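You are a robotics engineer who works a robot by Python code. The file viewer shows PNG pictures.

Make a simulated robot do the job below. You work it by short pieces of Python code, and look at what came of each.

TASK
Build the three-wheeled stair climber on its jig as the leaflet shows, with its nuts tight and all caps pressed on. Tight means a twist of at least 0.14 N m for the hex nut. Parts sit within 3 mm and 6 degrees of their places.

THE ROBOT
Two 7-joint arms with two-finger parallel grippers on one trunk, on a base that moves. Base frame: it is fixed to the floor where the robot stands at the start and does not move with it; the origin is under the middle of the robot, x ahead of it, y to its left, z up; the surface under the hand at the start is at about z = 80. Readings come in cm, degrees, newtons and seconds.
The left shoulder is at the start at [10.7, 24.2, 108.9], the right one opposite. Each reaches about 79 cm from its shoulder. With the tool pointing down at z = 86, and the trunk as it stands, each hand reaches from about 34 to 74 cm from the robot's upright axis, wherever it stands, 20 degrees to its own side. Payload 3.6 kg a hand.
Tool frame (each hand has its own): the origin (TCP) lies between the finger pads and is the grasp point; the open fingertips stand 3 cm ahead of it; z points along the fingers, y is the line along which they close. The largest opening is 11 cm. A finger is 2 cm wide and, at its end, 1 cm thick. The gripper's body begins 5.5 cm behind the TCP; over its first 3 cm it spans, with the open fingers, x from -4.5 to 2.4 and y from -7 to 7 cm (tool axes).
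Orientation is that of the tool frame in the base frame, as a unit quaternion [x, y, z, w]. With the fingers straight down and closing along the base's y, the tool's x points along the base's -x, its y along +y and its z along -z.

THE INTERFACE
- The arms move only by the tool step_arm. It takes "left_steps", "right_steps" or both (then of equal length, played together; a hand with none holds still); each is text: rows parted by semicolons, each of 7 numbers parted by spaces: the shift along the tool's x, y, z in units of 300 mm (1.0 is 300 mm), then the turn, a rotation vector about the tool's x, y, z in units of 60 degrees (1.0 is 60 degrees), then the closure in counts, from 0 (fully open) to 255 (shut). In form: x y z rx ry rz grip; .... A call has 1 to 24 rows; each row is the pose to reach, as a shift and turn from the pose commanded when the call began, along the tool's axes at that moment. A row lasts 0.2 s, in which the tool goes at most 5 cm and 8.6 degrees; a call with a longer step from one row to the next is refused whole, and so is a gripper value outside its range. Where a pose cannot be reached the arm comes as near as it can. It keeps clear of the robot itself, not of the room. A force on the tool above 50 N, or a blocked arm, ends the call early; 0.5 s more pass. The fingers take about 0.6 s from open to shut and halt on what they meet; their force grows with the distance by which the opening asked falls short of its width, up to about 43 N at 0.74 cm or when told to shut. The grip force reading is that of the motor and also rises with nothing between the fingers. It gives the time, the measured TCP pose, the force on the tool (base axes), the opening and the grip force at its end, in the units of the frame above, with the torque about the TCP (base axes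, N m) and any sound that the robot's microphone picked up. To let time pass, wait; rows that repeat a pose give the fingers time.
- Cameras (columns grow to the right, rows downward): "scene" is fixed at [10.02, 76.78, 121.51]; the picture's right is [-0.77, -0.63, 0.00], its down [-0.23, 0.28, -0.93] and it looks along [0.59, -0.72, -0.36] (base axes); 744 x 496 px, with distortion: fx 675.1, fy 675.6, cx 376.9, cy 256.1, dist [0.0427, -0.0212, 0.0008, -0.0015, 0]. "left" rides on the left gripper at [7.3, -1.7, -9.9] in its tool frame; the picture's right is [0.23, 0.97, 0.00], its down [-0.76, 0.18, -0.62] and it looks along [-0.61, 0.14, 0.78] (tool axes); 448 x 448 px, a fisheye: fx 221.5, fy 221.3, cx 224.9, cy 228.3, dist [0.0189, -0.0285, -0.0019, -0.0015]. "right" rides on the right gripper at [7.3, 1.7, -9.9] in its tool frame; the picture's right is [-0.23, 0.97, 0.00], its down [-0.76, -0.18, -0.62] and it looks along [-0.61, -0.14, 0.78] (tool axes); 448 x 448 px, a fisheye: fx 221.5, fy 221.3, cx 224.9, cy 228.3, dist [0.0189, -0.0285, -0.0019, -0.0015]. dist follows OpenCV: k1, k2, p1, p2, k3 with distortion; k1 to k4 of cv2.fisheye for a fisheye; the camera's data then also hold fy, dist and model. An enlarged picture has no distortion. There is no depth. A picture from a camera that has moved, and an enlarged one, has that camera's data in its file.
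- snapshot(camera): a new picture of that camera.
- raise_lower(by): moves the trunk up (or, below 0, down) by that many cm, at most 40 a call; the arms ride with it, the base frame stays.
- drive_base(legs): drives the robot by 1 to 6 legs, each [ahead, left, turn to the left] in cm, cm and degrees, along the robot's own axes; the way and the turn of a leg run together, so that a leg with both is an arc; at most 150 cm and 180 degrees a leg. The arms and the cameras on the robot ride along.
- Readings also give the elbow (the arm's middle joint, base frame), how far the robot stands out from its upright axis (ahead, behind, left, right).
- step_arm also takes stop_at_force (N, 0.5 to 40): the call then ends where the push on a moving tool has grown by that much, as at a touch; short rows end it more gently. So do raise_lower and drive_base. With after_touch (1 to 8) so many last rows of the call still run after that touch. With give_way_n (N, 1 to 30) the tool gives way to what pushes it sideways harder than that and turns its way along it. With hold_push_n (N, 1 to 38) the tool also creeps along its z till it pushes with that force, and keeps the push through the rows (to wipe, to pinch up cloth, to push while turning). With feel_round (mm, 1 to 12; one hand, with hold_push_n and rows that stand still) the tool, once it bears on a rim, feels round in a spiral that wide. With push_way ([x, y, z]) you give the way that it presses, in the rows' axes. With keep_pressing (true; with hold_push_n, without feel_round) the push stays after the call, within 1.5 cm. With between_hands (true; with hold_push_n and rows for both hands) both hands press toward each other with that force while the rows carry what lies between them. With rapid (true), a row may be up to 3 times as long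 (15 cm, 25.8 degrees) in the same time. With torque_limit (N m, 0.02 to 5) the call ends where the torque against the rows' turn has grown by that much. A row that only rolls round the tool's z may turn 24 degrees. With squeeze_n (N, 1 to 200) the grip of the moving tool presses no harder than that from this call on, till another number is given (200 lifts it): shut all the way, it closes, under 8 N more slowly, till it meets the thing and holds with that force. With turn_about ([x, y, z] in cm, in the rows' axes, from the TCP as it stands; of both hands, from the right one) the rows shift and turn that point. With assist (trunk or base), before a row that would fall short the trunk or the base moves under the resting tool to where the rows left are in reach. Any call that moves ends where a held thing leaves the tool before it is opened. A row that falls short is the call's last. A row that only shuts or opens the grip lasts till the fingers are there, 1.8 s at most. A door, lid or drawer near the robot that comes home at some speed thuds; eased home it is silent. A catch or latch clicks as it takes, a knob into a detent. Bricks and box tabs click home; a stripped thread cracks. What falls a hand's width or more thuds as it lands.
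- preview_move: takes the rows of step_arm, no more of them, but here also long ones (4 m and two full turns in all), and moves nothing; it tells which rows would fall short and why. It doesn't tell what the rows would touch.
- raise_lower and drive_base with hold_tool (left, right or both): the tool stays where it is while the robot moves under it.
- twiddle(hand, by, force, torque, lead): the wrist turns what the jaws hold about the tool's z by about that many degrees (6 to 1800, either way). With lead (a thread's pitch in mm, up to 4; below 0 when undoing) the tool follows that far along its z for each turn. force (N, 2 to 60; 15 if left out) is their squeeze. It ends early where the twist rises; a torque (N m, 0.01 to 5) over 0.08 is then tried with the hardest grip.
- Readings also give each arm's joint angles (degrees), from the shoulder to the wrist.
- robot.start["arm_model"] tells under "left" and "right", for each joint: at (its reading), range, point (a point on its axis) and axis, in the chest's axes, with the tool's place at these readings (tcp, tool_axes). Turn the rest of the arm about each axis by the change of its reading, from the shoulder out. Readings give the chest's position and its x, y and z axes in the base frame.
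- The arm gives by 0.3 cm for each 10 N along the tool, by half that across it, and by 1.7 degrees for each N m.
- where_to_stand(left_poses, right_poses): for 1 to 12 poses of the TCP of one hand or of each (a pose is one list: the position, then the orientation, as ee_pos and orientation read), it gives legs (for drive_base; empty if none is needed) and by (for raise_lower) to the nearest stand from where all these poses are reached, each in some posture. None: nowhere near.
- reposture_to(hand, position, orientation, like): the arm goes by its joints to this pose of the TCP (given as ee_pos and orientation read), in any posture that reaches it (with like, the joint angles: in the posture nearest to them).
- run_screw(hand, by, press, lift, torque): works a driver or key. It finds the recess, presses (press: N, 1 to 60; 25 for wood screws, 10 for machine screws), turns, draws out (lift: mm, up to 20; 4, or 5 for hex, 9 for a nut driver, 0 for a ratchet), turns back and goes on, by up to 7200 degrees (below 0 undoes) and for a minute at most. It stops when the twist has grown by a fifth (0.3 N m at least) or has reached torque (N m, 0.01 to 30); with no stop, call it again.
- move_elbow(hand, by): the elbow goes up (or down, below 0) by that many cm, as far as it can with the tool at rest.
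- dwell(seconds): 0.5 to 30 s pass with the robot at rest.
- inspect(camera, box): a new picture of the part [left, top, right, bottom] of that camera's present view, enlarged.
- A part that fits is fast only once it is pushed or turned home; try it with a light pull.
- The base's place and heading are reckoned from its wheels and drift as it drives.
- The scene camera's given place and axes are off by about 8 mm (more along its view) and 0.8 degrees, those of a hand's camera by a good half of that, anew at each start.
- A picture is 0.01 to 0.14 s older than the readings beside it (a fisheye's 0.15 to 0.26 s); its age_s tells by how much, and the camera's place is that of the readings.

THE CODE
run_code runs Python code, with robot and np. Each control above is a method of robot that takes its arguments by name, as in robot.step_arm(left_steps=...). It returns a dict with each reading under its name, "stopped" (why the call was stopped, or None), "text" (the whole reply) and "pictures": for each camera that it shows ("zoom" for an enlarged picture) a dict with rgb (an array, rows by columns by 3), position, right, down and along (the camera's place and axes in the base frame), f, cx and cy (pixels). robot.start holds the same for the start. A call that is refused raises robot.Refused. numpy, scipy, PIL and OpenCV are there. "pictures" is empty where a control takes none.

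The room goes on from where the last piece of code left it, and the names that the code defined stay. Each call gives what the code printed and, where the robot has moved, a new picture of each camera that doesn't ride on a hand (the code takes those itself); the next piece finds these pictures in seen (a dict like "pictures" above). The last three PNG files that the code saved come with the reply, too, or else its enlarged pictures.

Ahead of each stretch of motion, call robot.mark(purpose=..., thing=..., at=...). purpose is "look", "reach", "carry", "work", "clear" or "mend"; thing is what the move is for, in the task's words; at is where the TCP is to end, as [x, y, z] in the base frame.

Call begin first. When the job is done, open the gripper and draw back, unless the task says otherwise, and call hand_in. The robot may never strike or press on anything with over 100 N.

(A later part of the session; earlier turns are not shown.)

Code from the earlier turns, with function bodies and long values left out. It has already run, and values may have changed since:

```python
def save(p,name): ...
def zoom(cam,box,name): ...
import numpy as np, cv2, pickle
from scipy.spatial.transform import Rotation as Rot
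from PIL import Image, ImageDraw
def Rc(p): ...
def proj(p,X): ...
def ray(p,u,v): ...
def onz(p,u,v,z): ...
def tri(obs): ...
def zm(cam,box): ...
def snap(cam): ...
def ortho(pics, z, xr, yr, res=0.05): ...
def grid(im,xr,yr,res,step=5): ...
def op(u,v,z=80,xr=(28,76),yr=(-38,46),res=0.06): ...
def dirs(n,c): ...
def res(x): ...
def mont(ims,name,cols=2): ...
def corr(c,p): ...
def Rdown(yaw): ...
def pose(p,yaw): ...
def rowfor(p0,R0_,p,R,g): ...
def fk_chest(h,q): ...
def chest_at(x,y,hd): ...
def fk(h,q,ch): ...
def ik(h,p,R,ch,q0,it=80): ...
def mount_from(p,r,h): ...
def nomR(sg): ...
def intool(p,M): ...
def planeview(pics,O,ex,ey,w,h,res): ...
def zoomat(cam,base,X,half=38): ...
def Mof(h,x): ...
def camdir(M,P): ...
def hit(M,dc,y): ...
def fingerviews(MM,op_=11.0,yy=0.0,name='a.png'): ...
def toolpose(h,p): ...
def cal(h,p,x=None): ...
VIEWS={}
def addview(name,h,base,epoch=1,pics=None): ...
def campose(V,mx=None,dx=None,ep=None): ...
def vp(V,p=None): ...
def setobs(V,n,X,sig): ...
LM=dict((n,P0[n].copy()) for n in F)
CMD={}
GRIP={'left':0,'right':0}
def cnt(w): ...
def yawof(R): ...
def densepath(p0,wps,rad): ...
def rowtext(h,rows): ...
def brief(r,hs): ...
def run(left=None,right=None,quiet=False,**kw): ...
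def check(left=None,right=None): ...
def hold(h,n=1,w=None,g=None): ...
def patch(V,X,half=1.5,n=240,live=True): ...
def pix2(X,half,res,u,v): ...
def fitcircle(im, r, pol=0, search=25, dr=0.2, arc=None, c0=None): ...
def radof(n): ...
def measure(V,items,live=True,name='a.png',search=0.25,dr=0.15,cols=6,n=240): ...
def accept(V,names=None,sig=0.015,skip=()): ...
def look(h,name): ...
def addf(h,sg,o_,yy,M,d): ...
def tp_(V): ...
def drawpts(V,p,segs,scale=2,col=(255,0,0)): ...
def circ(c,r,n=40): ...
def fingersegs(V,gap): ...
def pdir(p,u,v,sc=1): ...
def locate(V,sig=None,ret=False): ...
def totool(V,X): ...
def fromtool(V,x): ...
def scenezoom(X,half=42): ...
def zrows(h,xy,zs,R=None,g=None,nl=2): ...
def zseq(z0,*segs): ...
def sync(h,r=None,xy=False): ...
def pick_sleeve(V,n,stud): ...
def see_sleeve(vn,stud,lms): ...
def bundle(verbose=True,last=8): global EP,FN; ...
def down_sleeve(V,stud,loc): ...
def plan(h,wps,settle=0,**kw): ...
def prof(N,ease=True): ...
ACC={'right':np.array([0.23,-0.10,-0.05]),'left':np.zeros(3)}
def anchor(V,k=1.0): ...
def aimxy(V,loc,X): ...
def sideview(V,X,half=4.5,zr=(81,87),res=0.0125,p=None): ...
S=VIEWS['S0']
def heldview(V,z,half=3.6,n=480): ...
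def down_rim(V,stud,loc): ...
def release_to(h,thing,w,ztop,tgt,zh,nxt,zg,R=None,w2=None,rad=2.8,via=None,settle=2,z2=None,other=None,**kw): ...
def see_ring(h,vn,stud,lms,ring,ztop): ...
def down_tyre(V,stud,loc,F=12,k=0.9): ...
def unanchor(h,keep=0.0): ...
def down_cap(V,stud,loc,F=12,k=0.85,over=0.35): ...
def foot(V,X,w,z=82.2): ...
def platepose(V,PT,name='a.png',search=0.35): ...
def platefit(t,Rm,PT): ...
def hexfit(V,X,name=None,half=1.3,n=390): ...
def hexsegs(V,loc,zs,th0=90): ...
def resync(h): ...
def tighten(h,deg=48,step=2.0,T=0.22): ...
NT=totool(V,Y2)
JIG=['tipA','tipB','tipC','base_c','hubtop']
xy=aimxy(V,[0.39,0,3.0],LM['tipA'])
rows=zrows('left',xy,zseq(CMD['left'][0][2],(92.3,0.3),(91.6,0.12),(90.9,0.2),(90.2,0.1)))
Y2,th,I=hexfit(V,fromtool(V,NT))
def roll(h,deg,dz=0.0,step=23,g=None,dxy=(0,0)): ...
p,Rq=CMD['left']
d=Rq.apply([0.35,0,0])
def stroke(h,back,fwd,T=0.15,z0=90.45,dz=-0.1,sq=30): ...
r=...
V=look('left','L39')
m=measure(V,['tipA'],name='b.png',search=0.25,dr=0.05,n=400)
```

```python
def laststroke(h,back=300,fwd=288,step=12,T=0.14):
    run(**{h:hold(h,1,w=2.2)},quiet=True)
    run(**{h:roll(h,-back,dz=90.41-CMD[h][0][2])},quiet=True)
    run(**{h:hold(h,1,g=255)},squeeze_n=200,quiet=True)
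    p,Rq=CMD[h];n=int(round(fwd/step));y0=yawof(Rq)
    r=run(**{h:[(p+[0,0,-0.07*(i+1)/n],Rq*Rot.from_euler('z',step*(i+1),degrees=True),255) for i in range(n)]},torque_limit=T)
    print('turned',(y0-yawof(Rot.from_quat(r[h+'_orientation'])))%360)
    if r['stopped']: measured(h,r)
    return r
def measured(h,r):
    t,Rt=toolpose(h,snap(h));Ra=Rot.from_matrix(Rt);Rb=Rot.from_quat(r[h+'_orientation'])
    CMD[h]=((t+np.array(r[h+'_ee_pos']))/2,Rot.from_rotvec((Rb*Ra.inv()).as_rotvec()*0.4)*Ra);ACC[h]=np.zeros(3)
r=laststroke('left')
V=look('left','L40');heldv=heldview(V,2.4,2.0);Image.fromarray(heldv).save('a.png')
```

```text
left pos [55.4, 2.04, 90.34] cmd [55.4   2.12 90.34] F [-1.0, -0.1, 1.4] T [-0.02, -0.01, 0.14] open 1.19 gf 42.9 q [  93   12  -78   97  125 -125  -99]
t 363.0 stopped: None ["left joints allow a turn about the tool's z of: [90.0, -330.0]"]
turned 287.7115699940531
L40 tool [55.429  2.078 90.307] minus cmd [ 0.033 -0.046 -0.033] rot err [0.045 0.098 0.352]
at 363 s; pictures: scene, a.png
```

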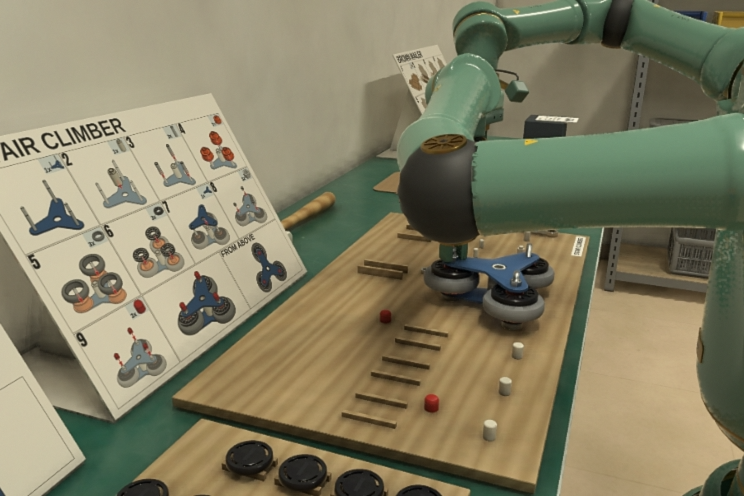

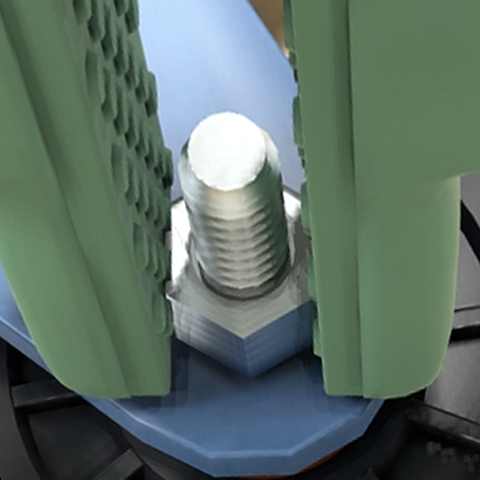

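```python
def tighten(h,deg=48,step=2.0,T=0.22):
    p,Rq=CMD[h];y0=yawof(Rq)
    rows=[(p,Rq*Rot.from_euler('z',a,degrees=True),255) for a in np.arange(step,deg+.01,step)]
    r=run(**{h:rows},torque_limit=T)
    y1=yawof(Rot.from_quat(r[h+'_orientation']));print('turned',(y0-y1+180)%360-180)
    if r['stopped']: measured(h,r)
    return r
r=tighten('left',48,2.0,0.14)
```

```text
left pos [55.37, 2.03, 90.33] cmd [55.4   2.12 90.34] F [0.2, -2.4, 0.3] T [-0.07, 0.13, 0.26] open 1.2 gf 42.9 q [  86   10  -70   97  126 -138 -140]
t 370.7 stopped: None ["left joints allow a turn about the tool's z of: [40.0, -360.0]"]
turned 47.443113715774416
at 371 s; pictures: scene
```

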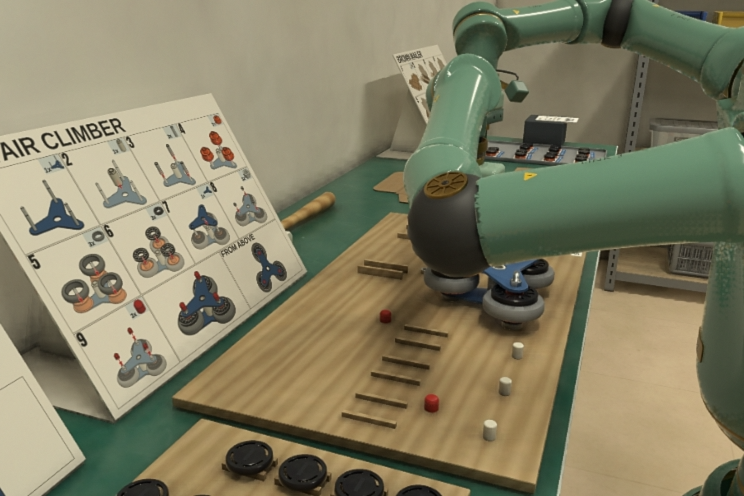

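```python
p=CMD['left'][0];print(yawof(CMD['left'][1]),r['left_elbow'])
robot.mark(purpose='clear',thing='hex nut',at=[p[0],p[1],95.5])
run(left=hold('left',1,w=2.4),quiet=True)
X=LM['redC'];N=22
pts,ss=densepath(p,[[p[0],p[1],96],[X[0],X[1],94],[X[0],X[1],88]],2.8);u=prof(N);y0=yawof(CMD['left'][1]);dy=172
ur=np.clip(np.arange(1,N+1)/N,0,1)
rl=[(np.array([np.interp(u[i]*ss[-1],ss,pts[:,k]) for k in range(3)]),Rdown(y0+dy*ur[i]),cnt(2.4+0.3*ur[i])) for i in range(N)]
rl+= [rl[-1]]*2
N3=LM['nut3']
rr=hold('right',13)+plan('right',[[N3[0],N3[1],94],[N3[0],N3[1],87.2]],R=0,w=2.2,rad=4,N=9,settle=2);print(len(rl),len(rr))
check(left=rl,right=rr)
robot.mark(purpose='reach',thing='hex nut',at=[N3[0],N3[1],84.55])
r=run(left=rl,right=rr);print(r['left_elbow'])
V=look('right','R30');measure(V,['nut3','tipA','tipB'],name='a.png',search=0.3,dr=0.05)
Y,th,I=hexfit(V,LM['nut3']);print(Y,th)
mont([I,scenezoom([49.5,0,87],50)],'b.png',2)
```

```text
103.00000000000011 [40.59, 26.03, 101.14]
24 24
every row is in reach
left pos [42.43, 26.02, 87.84] cmd [42.31 26.01 88.  ] F [0.4, -0.5, 0.0] T [-0.01, -0.03, -0.01] open 2.71 gf 0.1 q [ 103   64  -96  127  118 -103   -7]
right pos [63.21, -2.95, 87.3] cmd [63.27 -3.04 87.2 ] F [0.2, -0.3, 0.2] T [0.01, 0.03, 0.0] open 2.26 gf 0.1 q [ 109   21 -105   91 -112   92 -121]
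t 376.2 stopped: None ["left joints allow a turn about the tool's z of: [170.0, -190.0]", "right joints allow a turn about the tool's z of: [320.0, -50.0]"]
[19.97, 44.45, 109.47]
R30 tool [63.121 -2.918 87.198] minus cmd [-0.146  0.121 -0.002] rot err [0.193 0.276 0.205]
[63.254 -2.986 82.133] 28.5
at 376 s; pictures: scene, a.png, b.png
```

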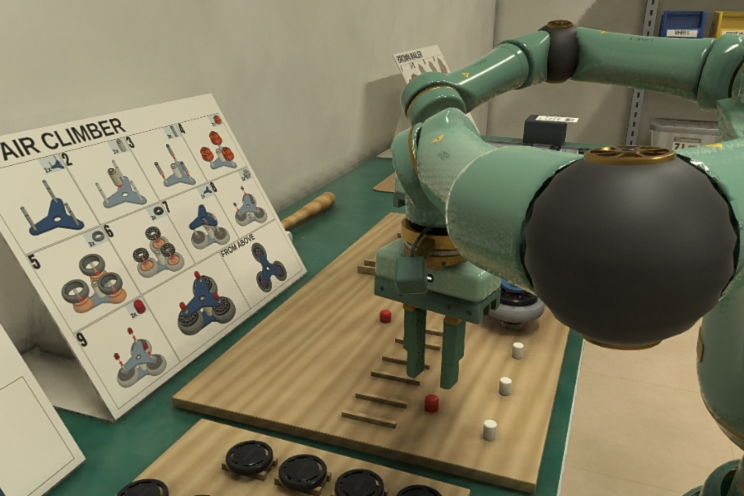

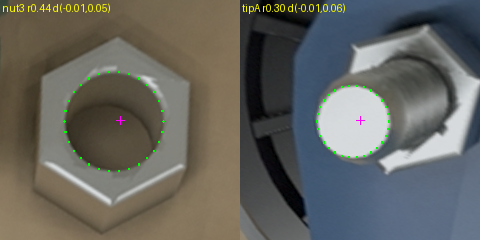

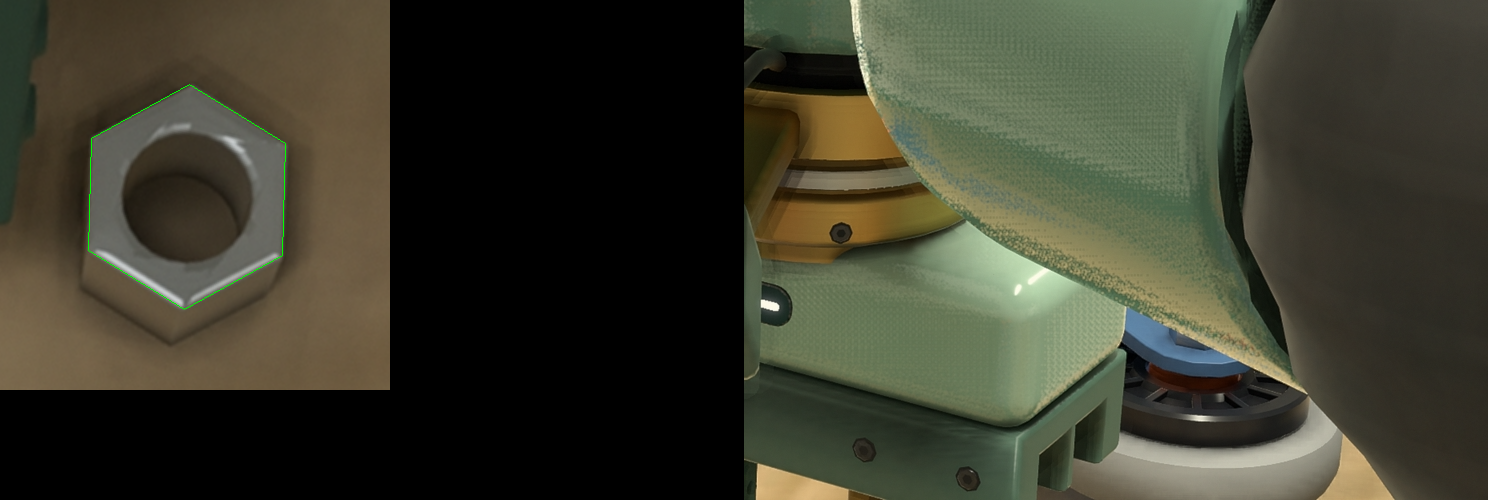

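```python
anchor(V,0.7)
r=run(right=plan('right',[[Y[0],Y[1],84.56]],R=-1.5,v=1.1,rs=(0,0.6)))
r=run(right=hold('right',2,g=255),squeeze_n=20)
V=look('right','R31');Y2,th,I0=hexfit(V,LM['nut3']);NT=totool(V,Y2);print(NT,th)
unanchor('right');p=CMD['right'][0];B_=LM['tipB'];Rg=Rdown(10);T_=B_-Rg.apply([NT[0],0,0])
robot.mark(purpose='carry',thing='hex nut',at=[T_[0],T_[1],90.65])
r=run(right=plan('right',[[p[0],p[1],94.5],[T_[0],T_[1],95.8],[T_[0],T_[1],93.3]],R=Rg,rs=(0.1,0.85),rad=3.2,settle=2))
V=look('right','R32')
measure(V,[('tipB',LM['tipB'],0.295,0,(10,170)),'tipC','tipA',('hubtop',LM['hubtop'],0.61,1),'peg3'],name='a.png',search=0.3,dr=0.05)
Y2,th,I=hexfit(V,fromtool(V,NT));print(totool(V,Y2),th)
mont([I0,I],'b.png',2)
```

```text
right pos [63.35, -3.08, 84.53] cmd [63.25 -2.99 84.56] F [-0.1, 0.1, 0.9] T [-0.02, -0.02, 0.01] open 2.26 gf 0.2 q [ 107   20 -106   90 -113   90 -119]
t 377.3 stopped: None ["right joints allow a turn about the tool's z of: [310.0, -50.0]"]
right pos [63.36, -3.09, 84.57] cmd [63.25 -2.99 84.56] F [-0.4, 0.0, 0.4] T [0.01, 0.0, 0.01] open 1.23 gf 21.4 q [ 107   20 -106   90 -113   90 -119]
t 378.9 stopped: None ["right joints allow a turn about the tool's z of: [310.0, -50.0]"]
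R31 tool [63.235 -3.046 84.523] minus cmd [-0.019 -0.06  -0.037] rot err [-0.083  0.177  0.395]
[-0.067 -0.002  2.39 ] 28.5
right pos [48.0, -5.71, 93.4] cmd [48.2 -5.9 93.3] F [-0.1, 0.0, -0.5] T [0.01, 0.02, 0.01] open 1.23 gf 20.4 q [ 116   23  -98  123 -112   98 -104]
t 381.4 stopped: None ["right joints allow a turn about the tool's z of: [310.0, -70.0]"]
R32 tool [47.929 -5.691 93.389] minus cmd [-0.266  0.208  0.089] rot err [-0.08  -0.124  0.304]
[ 0.055 -0.224  2.39 ] 40.5
at 381 s; pictures: scene, a.png, b.png
```

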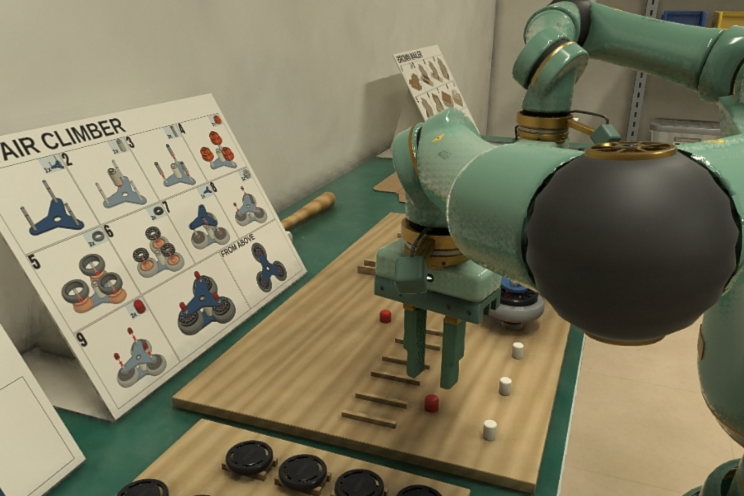

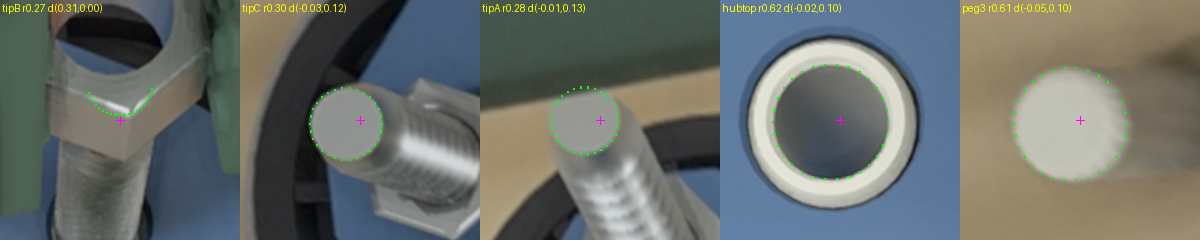

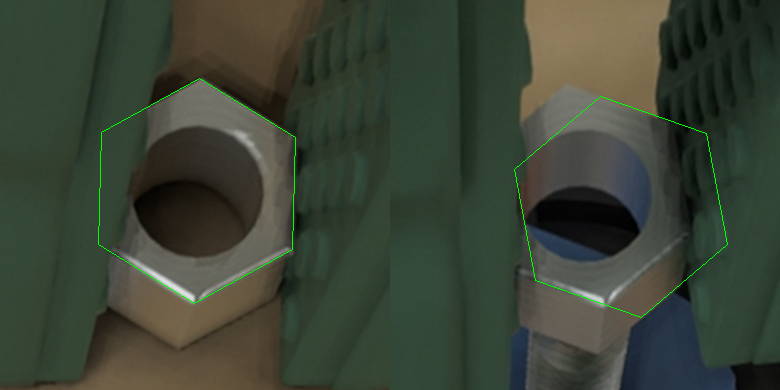

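```python
accept(V,['tipA','tipC','peg3']);locate(V);anchor(V,0.8)
xy=aimxy(V,[-0.06,0,3.05],LM['tipB']);print(xy-CMD['right'][0][:2])
rows=zrows('right',xy,zseq(CMD['right'][0][2],(92.35,0.3),(91.6,0.12),(90.95,0.2),(90.25,0.1)));print(len(rows))
r=run(right=rows,stop_at_force=3)
V=look('right','R33')
m=measure(V,['tipB','tipC'],name='a.png',search=0.25,dr=0.05);print(totool(V,m['tipB']))
Image.fromarray(heldview(V,2.4,2.0)).save('b.png')
```

```text
located [47.961 -5.787 93.366] dx [ 0.031 -0.095 -0.023] [-0.006  0.005 -0.045] res {'tipC': 0.006, 'tipA': 0.011, 'peg3': 0.006}
[ 0.188 -0.085]
22
right pos [48.28, -5.98, 90.71] cmd [48.2  -5.89 90.65] F [1.1, 1.7, 1.0] T [0.01, -0.01, -0.01] open 1.22 gf 20.8 q [ 113   24 -100  124 -115   95 -103]
t 385.8 stopped: stopped in row 20 (right hand): the force on the tool changed by as much as was asked; the commanded pose now lies on the row's line, as far along as the tool got ["right joints allow a turn about the tool's z of: [310.0, -70.0]", "stopped in row 20 (right hand): the force on the tool changed by as much as was asked; the commanded pose now lies on the row's line, as far along as the tool got"]
R33 tool [48.267 -5.945 90.65 ] minus cmd [ 0.072 -0.051  0.   ] rot err [ 0.016 -0.142  0.374]
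[-0.022  0.005  1.654]
at 386 s; pictures: scene, a.png, b.png
```

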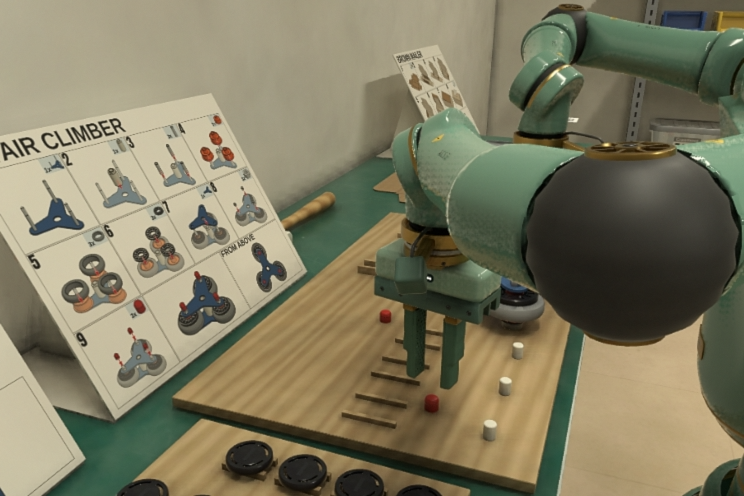

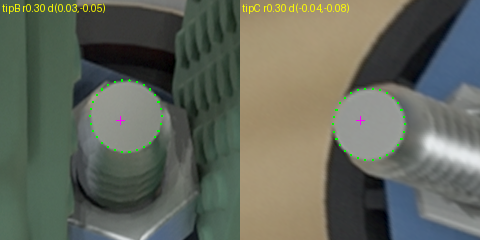

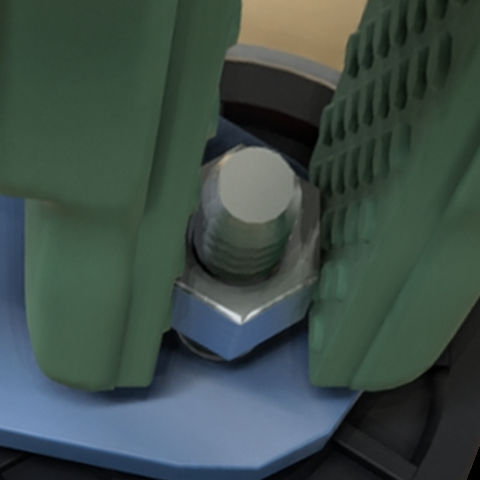

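```python
robot.mark(purpose='work',thing='hex nut',at=[LM['tipB'][0],LM['tipB'][1],90.3])
CMD['right']=(CMD['right'][0]+[0.03,0.0,0],CMD['right'][1])
rows=roll('right',250,dz=-0.087,dxy=(0.03,0.01));check(right=rows)
r=run(right=rows,torque_limit=0.15);print(r['right_elbow'])
if not r['stopped'] and r['right_elbow'][2]>98:
    for k in range(3):
        r=stroke('right',300,300,z0=90.43)
        if r['stopped'] or r['right_elbow'][2]<98: break
V=look('right','R34');m=measure(V,['tipB'],name=None,search=0.25,dr=0.05);print(totool(V,m['tipB']))
Image.fromarray(heldview(V,2.4,2.0)).save('b.png')
```

```text
right hand would fall short: row 9, 10, 11, 12 (row 9: joint 7 at its end (1 is at the shoulder); short by 0.1 cm and 90.0 degrees; another posture of the arm reaches the last pose; with assist the robot looks for a place from which the rows are in reach)
right pos [48.36, -6.05, 90.69] cmd [48.26 -5.88 90.56] F [-1.9, -1.2, 1.1] T [-0.04, 0.02, 0.0] open 1.23 gf 20.6 q [  88   23  -77  123 -144  130  128]
t 388.7 stopped: None ["right joints allow a turn about the tool's z of: [60.0, -320.0]"]
[57.43, -32.91, 103.26]
right pos [48.38, -5.89, 90.41] cmd [48.26 -5.88 90.33] F [-0.7, 2.3, 0.0] T [0.02, 0.01, 0.02] open 1.23 gf 24.5 q [  90   24  -78  124 -142  127  130]
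t 397.4 stopped: None ["right joints allow a turn about the tool's z of: [60.0, -320.0]"]
elbow [57.92, -32.99, 104.02]
right pos [48.38, -6.05, 90.35] cmd [48.26 -5.88 90.33] F [1.2, 2.0, -0.1] T [-0.01, 0.02, -0.03] open 1.23 gf 23.7 q [  90   24  -79  124 -142  127  130]
t 406.3 stopped: None ["right joints allow a turn about the tool's z of: [60.0, -320.0]"]
elbow [57.79, -32.89, 103.94]
right pos [48.42, -5.94, 90.28] cmd [48.26 -5.88 90.33] F [0.0, 0.5, 0.7] T [0.06, 0.04, 0.01] open 1.25 gf 24.4 q [  91   24  -80  124 -141  125  131]
t 415.0 stopped: None ["right joints allow a turn about the tool's z of: [60.0, -320.0]"]
elbow [57.98, -33.24, 104.51]
R34 tool [48.365 -5.9   90.285] minus cmd [ 0.109 -0.016 -0.045] rot err [0.232 0.028 0.316]
[0.043 0.003 1.288]
at 415 s; pictures: scene, b.png
```

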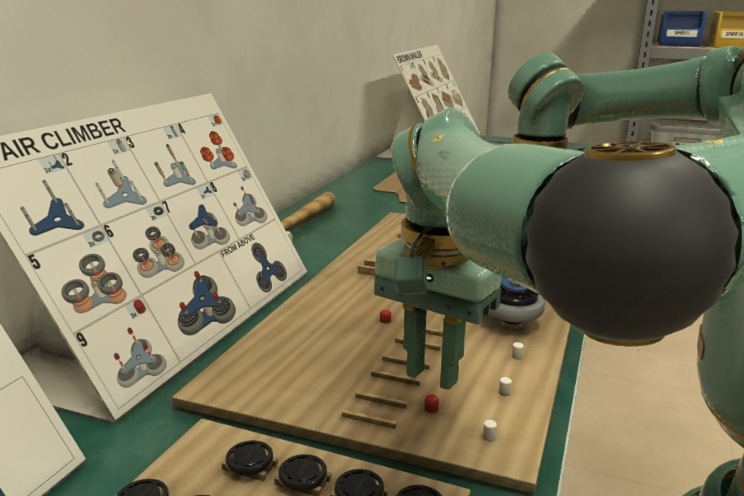

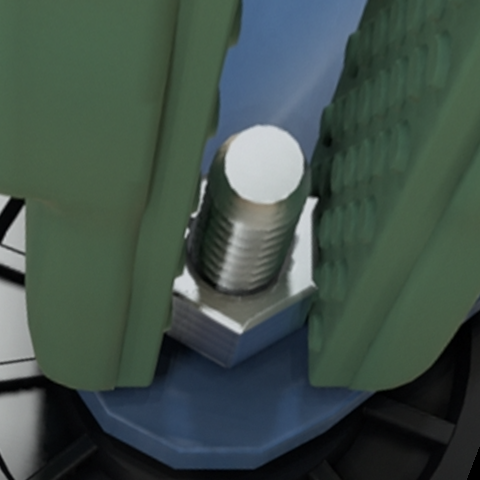

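```python
r=laststroke('right',T=0.16)
V=look('right','R35');Image.fromarray(heldview(V,2.4,2.0)).save('a.png')
```

```text
right pos [48.3, -5.99, 90.43] cmd [48.26 -5.88 90.34] F [-0.2, -4.0, -0.3] T [-0.06, -0.01, 0.11] open 1.2 gf 43.0 q [  94   24  -82  124 -137  122  122]
t 425.0 stopped: None ["right joints allow a turn about the tool's z of: [70.0, -310.0]"]
turned 288.0063379654372
R35 tool [48.239 -5.97  90.354] minus cmd [-0.016 -0.086  0.014] rot err [ 0.038 -0.13   0.008]
at 425 s; pictures: scene, a.png
```

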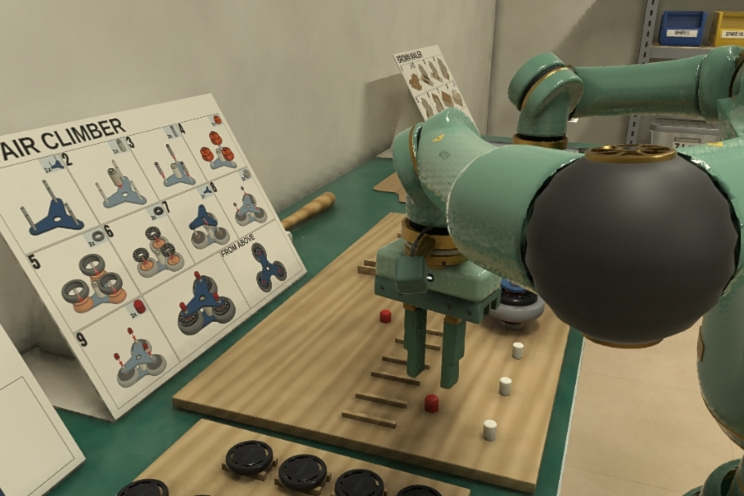

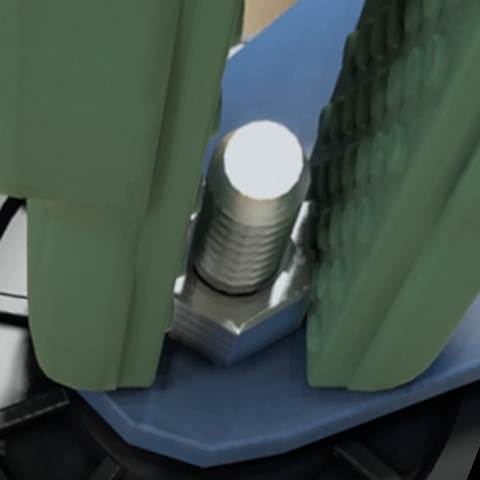

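```python
r=tighten('right',54,2.25,0.18);print(r['right_elbow'])
V=look('right','R36');Image.fromarray(heldview(V,2.4,2.0)).save('a.png')
```

```text
right pos [48.27, -6.0, 90.43] cmd [48.26 -5.88 90.34] F [-2.9, -1.3, 0.1] T [-0.01, 0.01, 0.16] open 1.2 gf 42.8 q [  85   22  -74  123 -150  135  166]
t 431.0 stopped: None ["right joints allow a turn about the tool's z of: [10.0, -360.0]"]
turned 53.44539976384047
[57.24, -32.43, 101.74]
R36 tool [48.283 -5.896 90.347] minus cmd [ 0.028 -0.012  0.007] rot err [ 0.138 -0.011  0.549]
at 431 s; pictures: scene, a.png
```

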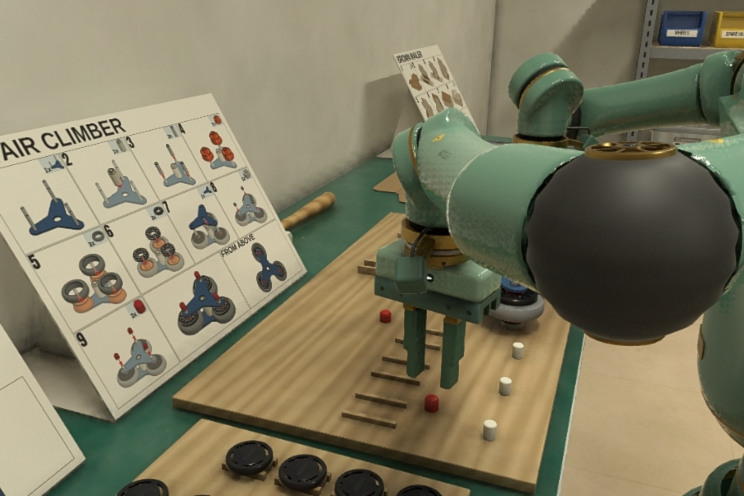

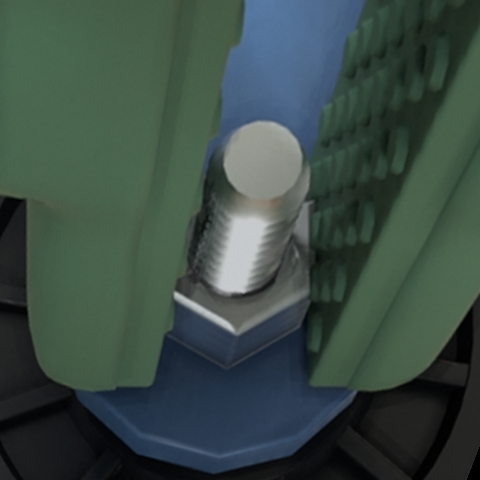

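```python
run(right=hold('right',1,w=2.2),quiet=True)
run(right=roll('right',-120),quiet=True)
run(right=hold('right',2,g=255),squeeze_n=200)
r=tighten('right',60,2.5,0.23)
```

```text
right pos [48.38, -6.02, 90.33] cmd [48.26 -5.88 90.34] F [-0.7, -0.2, -0.4] T [0.04, 0.04, 0.01] open 1.17 gf 42.7 q [ 102   25  -90  123 -126  109   63]
t 434.1 stopped: None ["right joints allow a turn about the tool's z of: [130.0, -240.0]"]
right pos [48.38, -5.99, 90.33] cmd [48.26 -5.88 90.3 ] F [-2.4, -0.1, -0.4] T [0.0, 0.0, -0.04] open 1.18 gf 42.9 q [ 100   25  -89  123 -128  111   74]
t 437.1 stopped: stopped in row 7 (right hand): the torque grew by the amount asked; the commanded pose is now the measured one ["right joints allow a turn about the tool's z of: [120.0, -260.0]", 'stopped in row 7 (right hand): the torque grew by the amount asked; the commanded pose is now the measured one']
turned 12.498308441973762
at 437 s; pictures: scene
```

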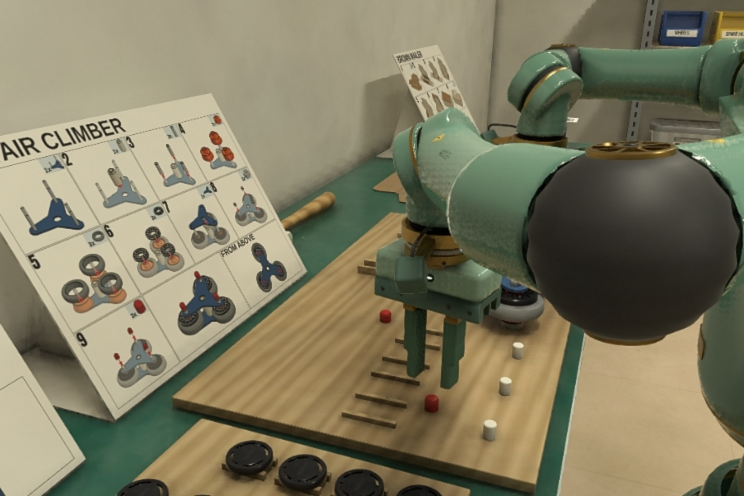

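```python
p=CMD['right'][0];y0=yawof(CMD['right'][1]);print(y0)
robot.mark(purpose='clear',thing='hex nut',at=[p[0],p[1],95.5])
run(right=hold('right',1,w=2.4),quiet=True)
X=LM['redB'];N=20;dy=(-20-y0)%360;print(dy)
pts,ss=densepath(p,[[p[0],p[1],96],[X[0],X[1],94],[X[0],X[1],88]],2.8);u=prof(N);ur=np.arange(1,N+1)/N
rr=[(np.array([np.interp(u[i]*ss[-1],ss,pts[:,k]) for k in range(3)]),Rdown(y0+dy*ur[i]),cnt(2.4+0.3*ur[i])) for i in range(N)]
rr+=[rr[-1]]*2
robot.mark(purpose='reach',thing='red cap',at=[X[0],X[1],84.7])
r=run(right=rr)
def camang(V,X):
    o,_=campose(V);d=o-np.array(X);return np.degrees(np.arctan2(-d[0],-d[1]))  # angle in patch image towards camera
def redfit(V,X,zb,half=55,name=None,search=0.25):
    a=camang(V,X);it=[('bot',np.r_[X[:2],zb+0.03],0.75,0,(a-half,a+half)),('grv',np.r_[X[:2],zb+0.76],0.75,0,(a-half,a+half)),('top',np.r_[X[:2],zb+1.2],0.62,0,(a+180-60,a+180+60))]
    return measure(V,it,name=name,search=search,dr=0,n=400)
V=look('left','L41');measure(V,['peg1','peg2','peg3'],name=None,search=0.25,dr=0.05);ims=V['ims'];accept(V);locate(V)
m=redfit(V,LM['redC'],81.46,75,'a.png');print(m)
W=look('right','R37');m2=redfit(W,LM['redB'],81.46,75,'b.png');print(m2)
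mont([sideview(S,LM['redA'],half=2,zr=(80.5,83.5),res=0.005)],'c.png',1)
```

```text
-174.47308094612188
154.47308094612188
right pos [64.81, -12.58, 87.92] cmd [ 64.77 -12.76  88.  ] F [0.7, 0.3, 0.1] T [0.0, 0.01, 0.0] open 2.7 gf 0.1 q [ 114   36 -110  102 -110   90 -106]
t 442.2 stopped: None ["right joints allow a turn about the tool's z of: [310.0, -70.0]"]
L41 tool [42.445 26.012 87.797] minus cmd [ 0.136  0.002 -0.203] rot err [-0.115 -0.068  0.051]
located [42.373 25.959 87.79 ] dx [-0.072 -0.053 -0.007] [0.096 0.043 0.058] res {'peg1': 0.018, 'peg2': 0.049, 'peg3': 0.096}
{'bot': array([42.244, 26.012, 81.49 ]), 'grv': array([42.265, 25.947, 82.22 ]), 'top': array([42.26 , 25.981, 82.66 ])}
R37 tool [ 64.78  -12.612  88.013] minus cmd [0.008 0.152 0.013] rot err [0.213 0.244 0.146]
{'bot': array([ 64.855, -12.69 ,  81.49 ]), 'grv': array([ 64.914, -12.726,  82.22 ]), 'top': array([ 64.891, -12.714,  82.66 ])}
at 442 s; pictures: scene, a.png, b.png, c.png
```

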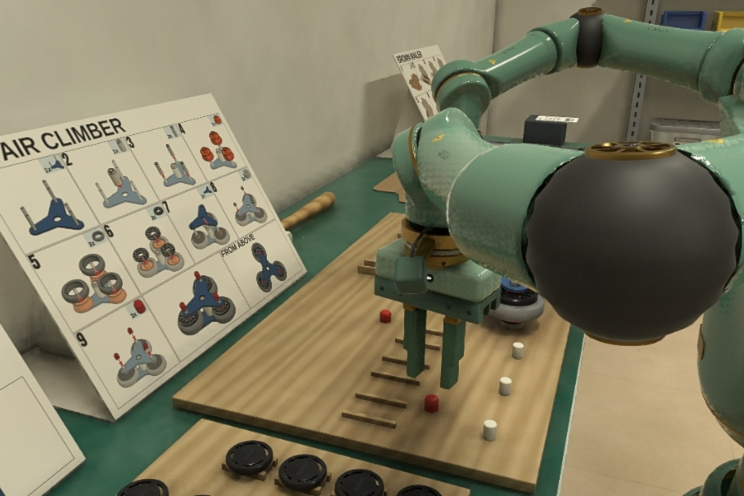

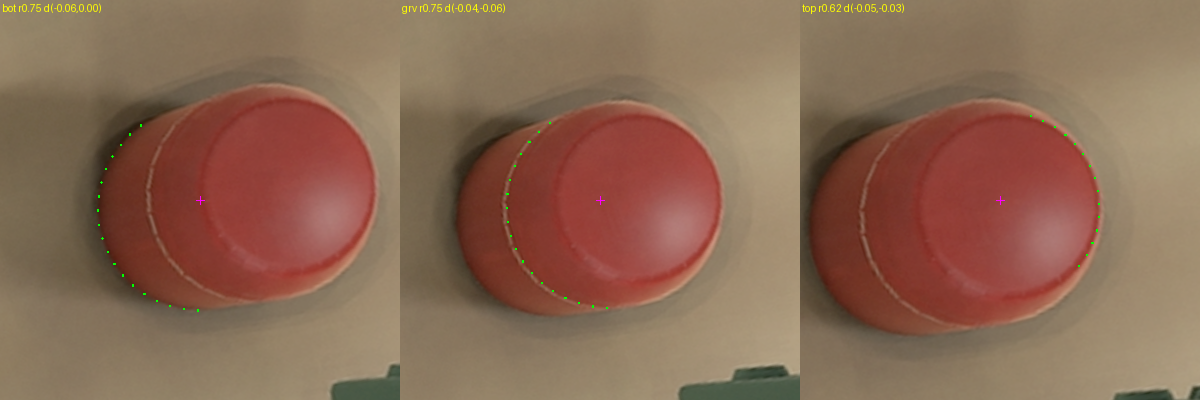

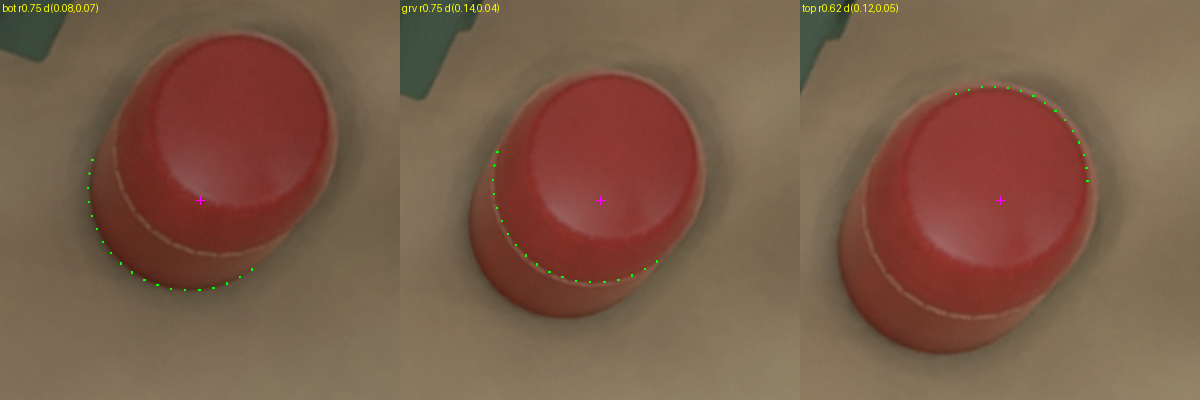

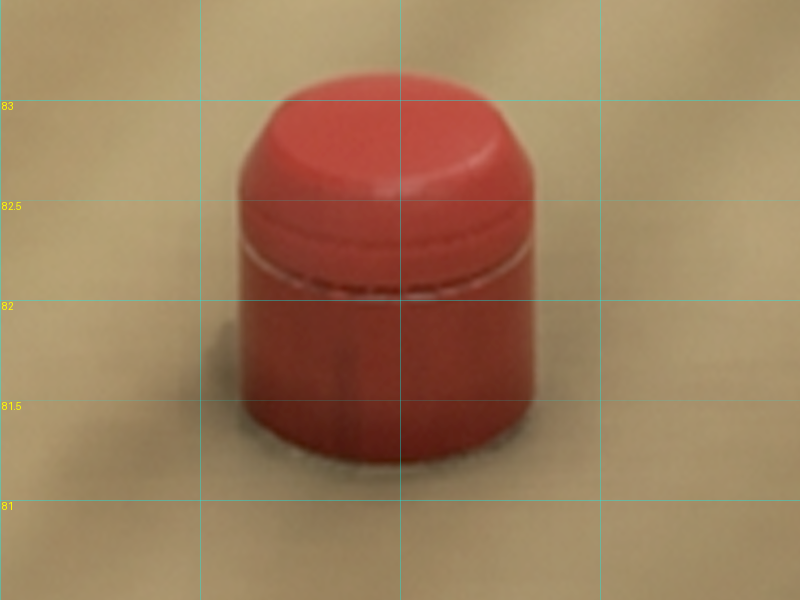

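```python
XB=m2['bot'].copy()
X=(m['bot']+m['top'])/2;X[1]=m['bot'][1];anchor(V,0.7)
robot.mark(purpose='reach',thing='red cap',at=[X[0],X[1],84.68])
r=run(left=plan('left',[[X[0],X[1],84.68]],v=1.3))
r=run(left=hold('left',2,g=255),squeeze_n=35)
V=look('left','L42');m=redfit(V,X,81.46,50,'c.png');CT=totool(V,m['bot']);print({k:totool(V,m[k]) for k in m});h0=heldview(V,3.1,1.8)
unanchor('left',0.3);p=CMD['left'][0];C_=LM['tipC'];Rg=Rdown(-10);T_=C_-Rg.apply([CT[0],0,0])
robot.mark(purpose='carry',thing='red cap',at=[T_[0],T_[1],91.3])
r=run(left=plan('left',[[p[0],p[1],92],[T_[0],T_[1],96],[T_[0],T_[1],93.3]],R=Rg,rs=(0.05,0.9),rad=3.3,settle=2))
V=look('left','L43')
measure(V,['tipA','tipB',('hubtop',LM['hubtop'],0.61,1),'peg3','peg2'],name='a.png',search=0.3,dr=0.05)
mont([h0,heldview(V,3.1,1.8),scenezoom(LM['tipC']).get('rgb')[:480,130:610]],'b.png',3)
```

```text
left pos [42.34, 26.21, 84.7] cmd [42.25 26.01 84.68] F [0.3, 0.2, 0.2] T [0.01, 0.01, 0.0] open 2.71 gf 0.2 q [ 97  64 -96 125 111 -98 -10]
t 443.4 stopped: None ["left joints allow a turn about the tool's z of: [170.0, -180.0]"]
left pos [42.35, 26.24, 84.67] cmd [42.25 26.01 84.68] F [0.9, -0.7, 0.9] T [0.02, -0.01, 0.0] open 1.39 gf 32.4 q [ 97  64 -96 125 111 -98 -10]
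t 444.4 stopped: None ["left joints allow a turn about the tool's z of: [170.0, -180.0]"]
L42 tool [42.381 26.214 84.663] minus cmd [ 0.129  0.202 -0.017] rot err [-0.214  0.009  0.122]
{'bot': array([-0.145,  0.001,  3.173]), 'grv': array([-0.231,  0.036,  2.443]), 'top': array([-0.234,  0.029,  2.003])}
left pos [44.85, 4.3, 93.28] cmd [44.72  4.32 93.3 ] F [0.7, -0.5, -0.1] T [0.0, 0.0, 0.0] open 1.39 gf 32.3 q [ 122   22 -105  123  127  -89   96]
t 447.7 stopped: None ["left joints allow a turn about the tool's z of: [310.0, -130.0]"]
L43 tool [44.933  4.258 93.262] minus cmd [ 0.212 -0.058 -0.038] rot err [-0.223 -0.153  0.124]
at 448 s; pictures: scene, c.png, a.png, b.png
```

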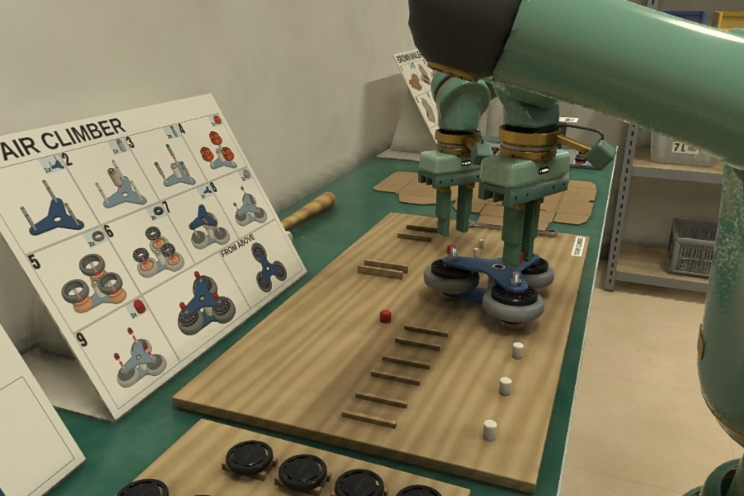

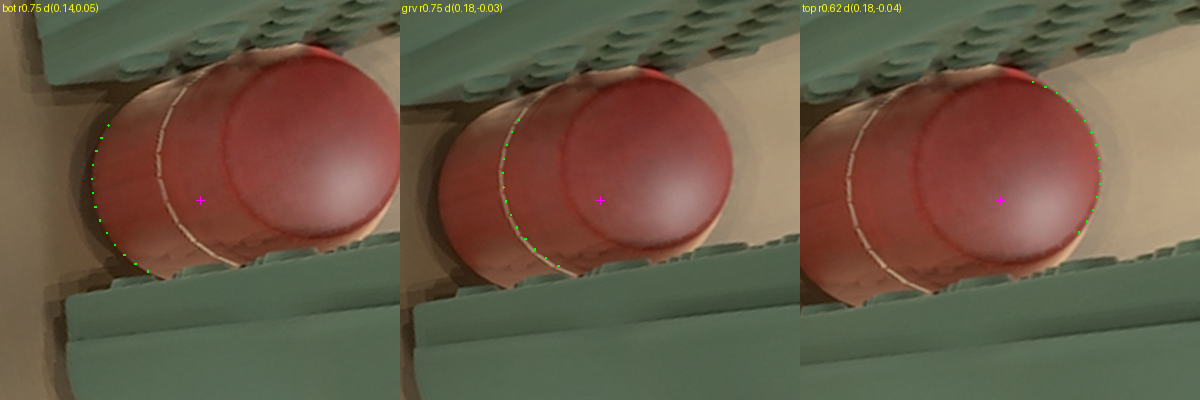

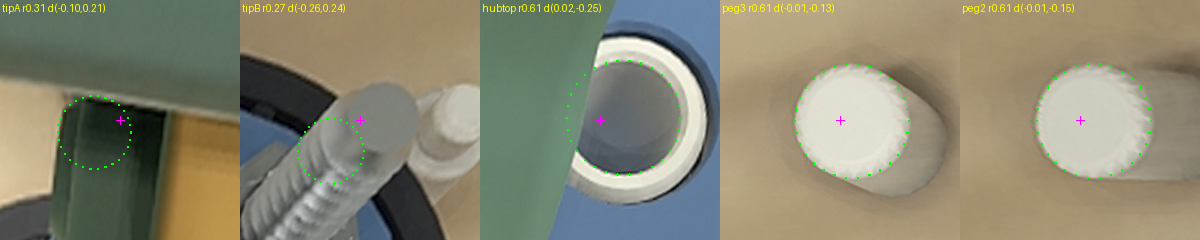

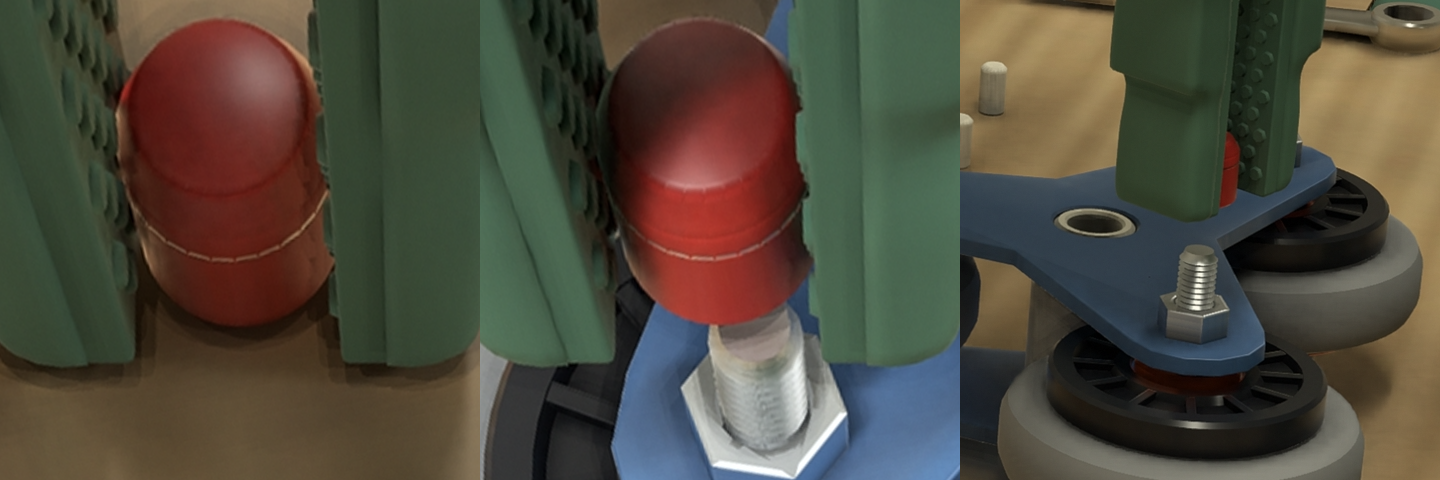

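```python
a=camang(V,LM['tipC'])
mm=measure(V,[('tipB',LM['tipB']+[0.03,-0.2,0],0.295,0),('tipC',fromtool(V,[0.04,-0.17,4.26]),0.295,0,(a-80,a+80))],name='a.png',search=0.07,dr=0.0);ST=totool(V,mm['tipC']);print(ST)
def down_red(V,ST,loc,k=0.85,F=6):
    h=V['h'];anchor(V,k);xy=aimxy(V,loc,fromtool(V,ST));print('shift',xy-CMD[h][0][:2])
    zt=89.0+loc[2]
    rows=zrows(h,xy,zseq(CMD[h][0][2],(zt+0.25,0.3),(zt-1.3,0.11)));print('tip at',zt,len(rows))
    r=run(**{h:rows},stop_at_force=F)
    W=look(h,'tmp');mont([heldview(W,3.1,1.8),scenezoom(np.r_[xy,88.5])],'b.png',2);return r
r=down_red(V,[0.03,-0.175,4.26],[-0.16,0,3.2])
```

```text
[ 0.003 -0.166  4.26 ]
shift [-0.183 -0.153]
tip at 92.2 18
left pos [44.64, 4.26, 91.98] cmd [44.72  4.11 91.95] F [1.4, -0.7, 0.4] T [0.0, -0.02, -0.04] open 1.39 gf 32.8 q [ 121   22 -106  124  124  -87   97]
t 450.5 stopped: stopped in row 11 (left hand): the force on the tool changed by as much as was asked; the commanded pose now lies on the row's line, as far along as the tool got ["left joints allow a turn about the tool's z of: [310.0, -130.0]", "stopped in row 11 (left hand): the force on the tool changed by as much as was asked; the commanded pose now lies on the row's line, as far along as the tool got"]
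tmp tool [44.666  4.23  91.949] minus cmd [-0.053  0.116  0.   ] rot err [-0.156 -0.45   0.096]
at 450 s; pictures: scene, a.png, b.png
```

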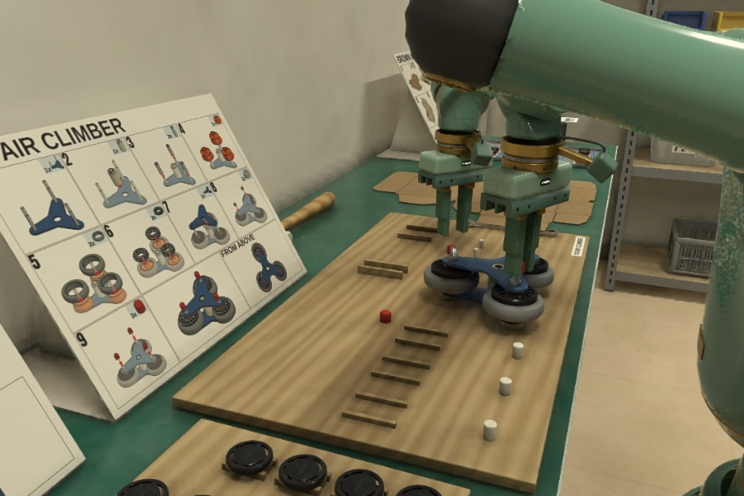

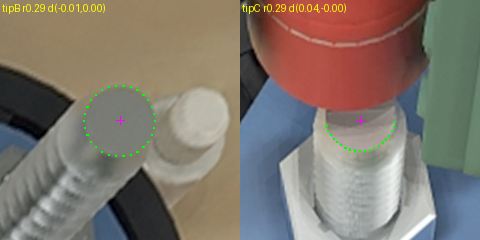

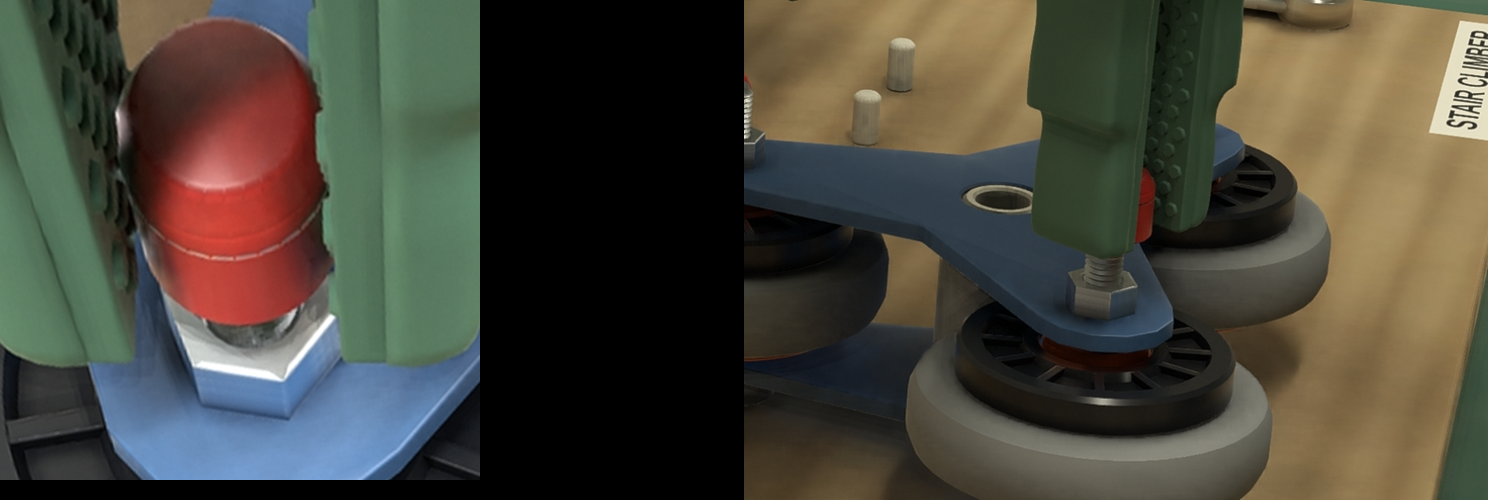

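```python
robot.mark(purpose='work',thing='red cap',at=[44.7,4.2,91.35])
r=run(left=zrows('left',CMD['left'][0][:2]+[0.03,0],zseq(CMD['left'][0][2],(90.7,0.14))),stop_at_force=25)
W=look('left','tmp');mont([heldview(W,3.1,1.8),scenezoom(np.r_[LM['tipC'][:2],88.5])],'b.png',2)
```

```text
left pos [44.79, 4.15, 91.26] cmd [44.75  4.11 90.7 ] F [1.0, 1.9, 12.4] T [0.12, 0.02, -0.03] open 1.39 gf 33.0 q [ 120   22 -106  124  123  -87   97]
t 452.5 stopped: None ["left joints allow a turn about the tool's z of: [310.0, -130.0]", 'heard: snap']
tmp tool [44.758  4.182 91.208] minus cmd [0.009 0.069 0.508] rot err [-0.05  -0.667  0.077]
at 453 s; pictures: scene, b.png
```

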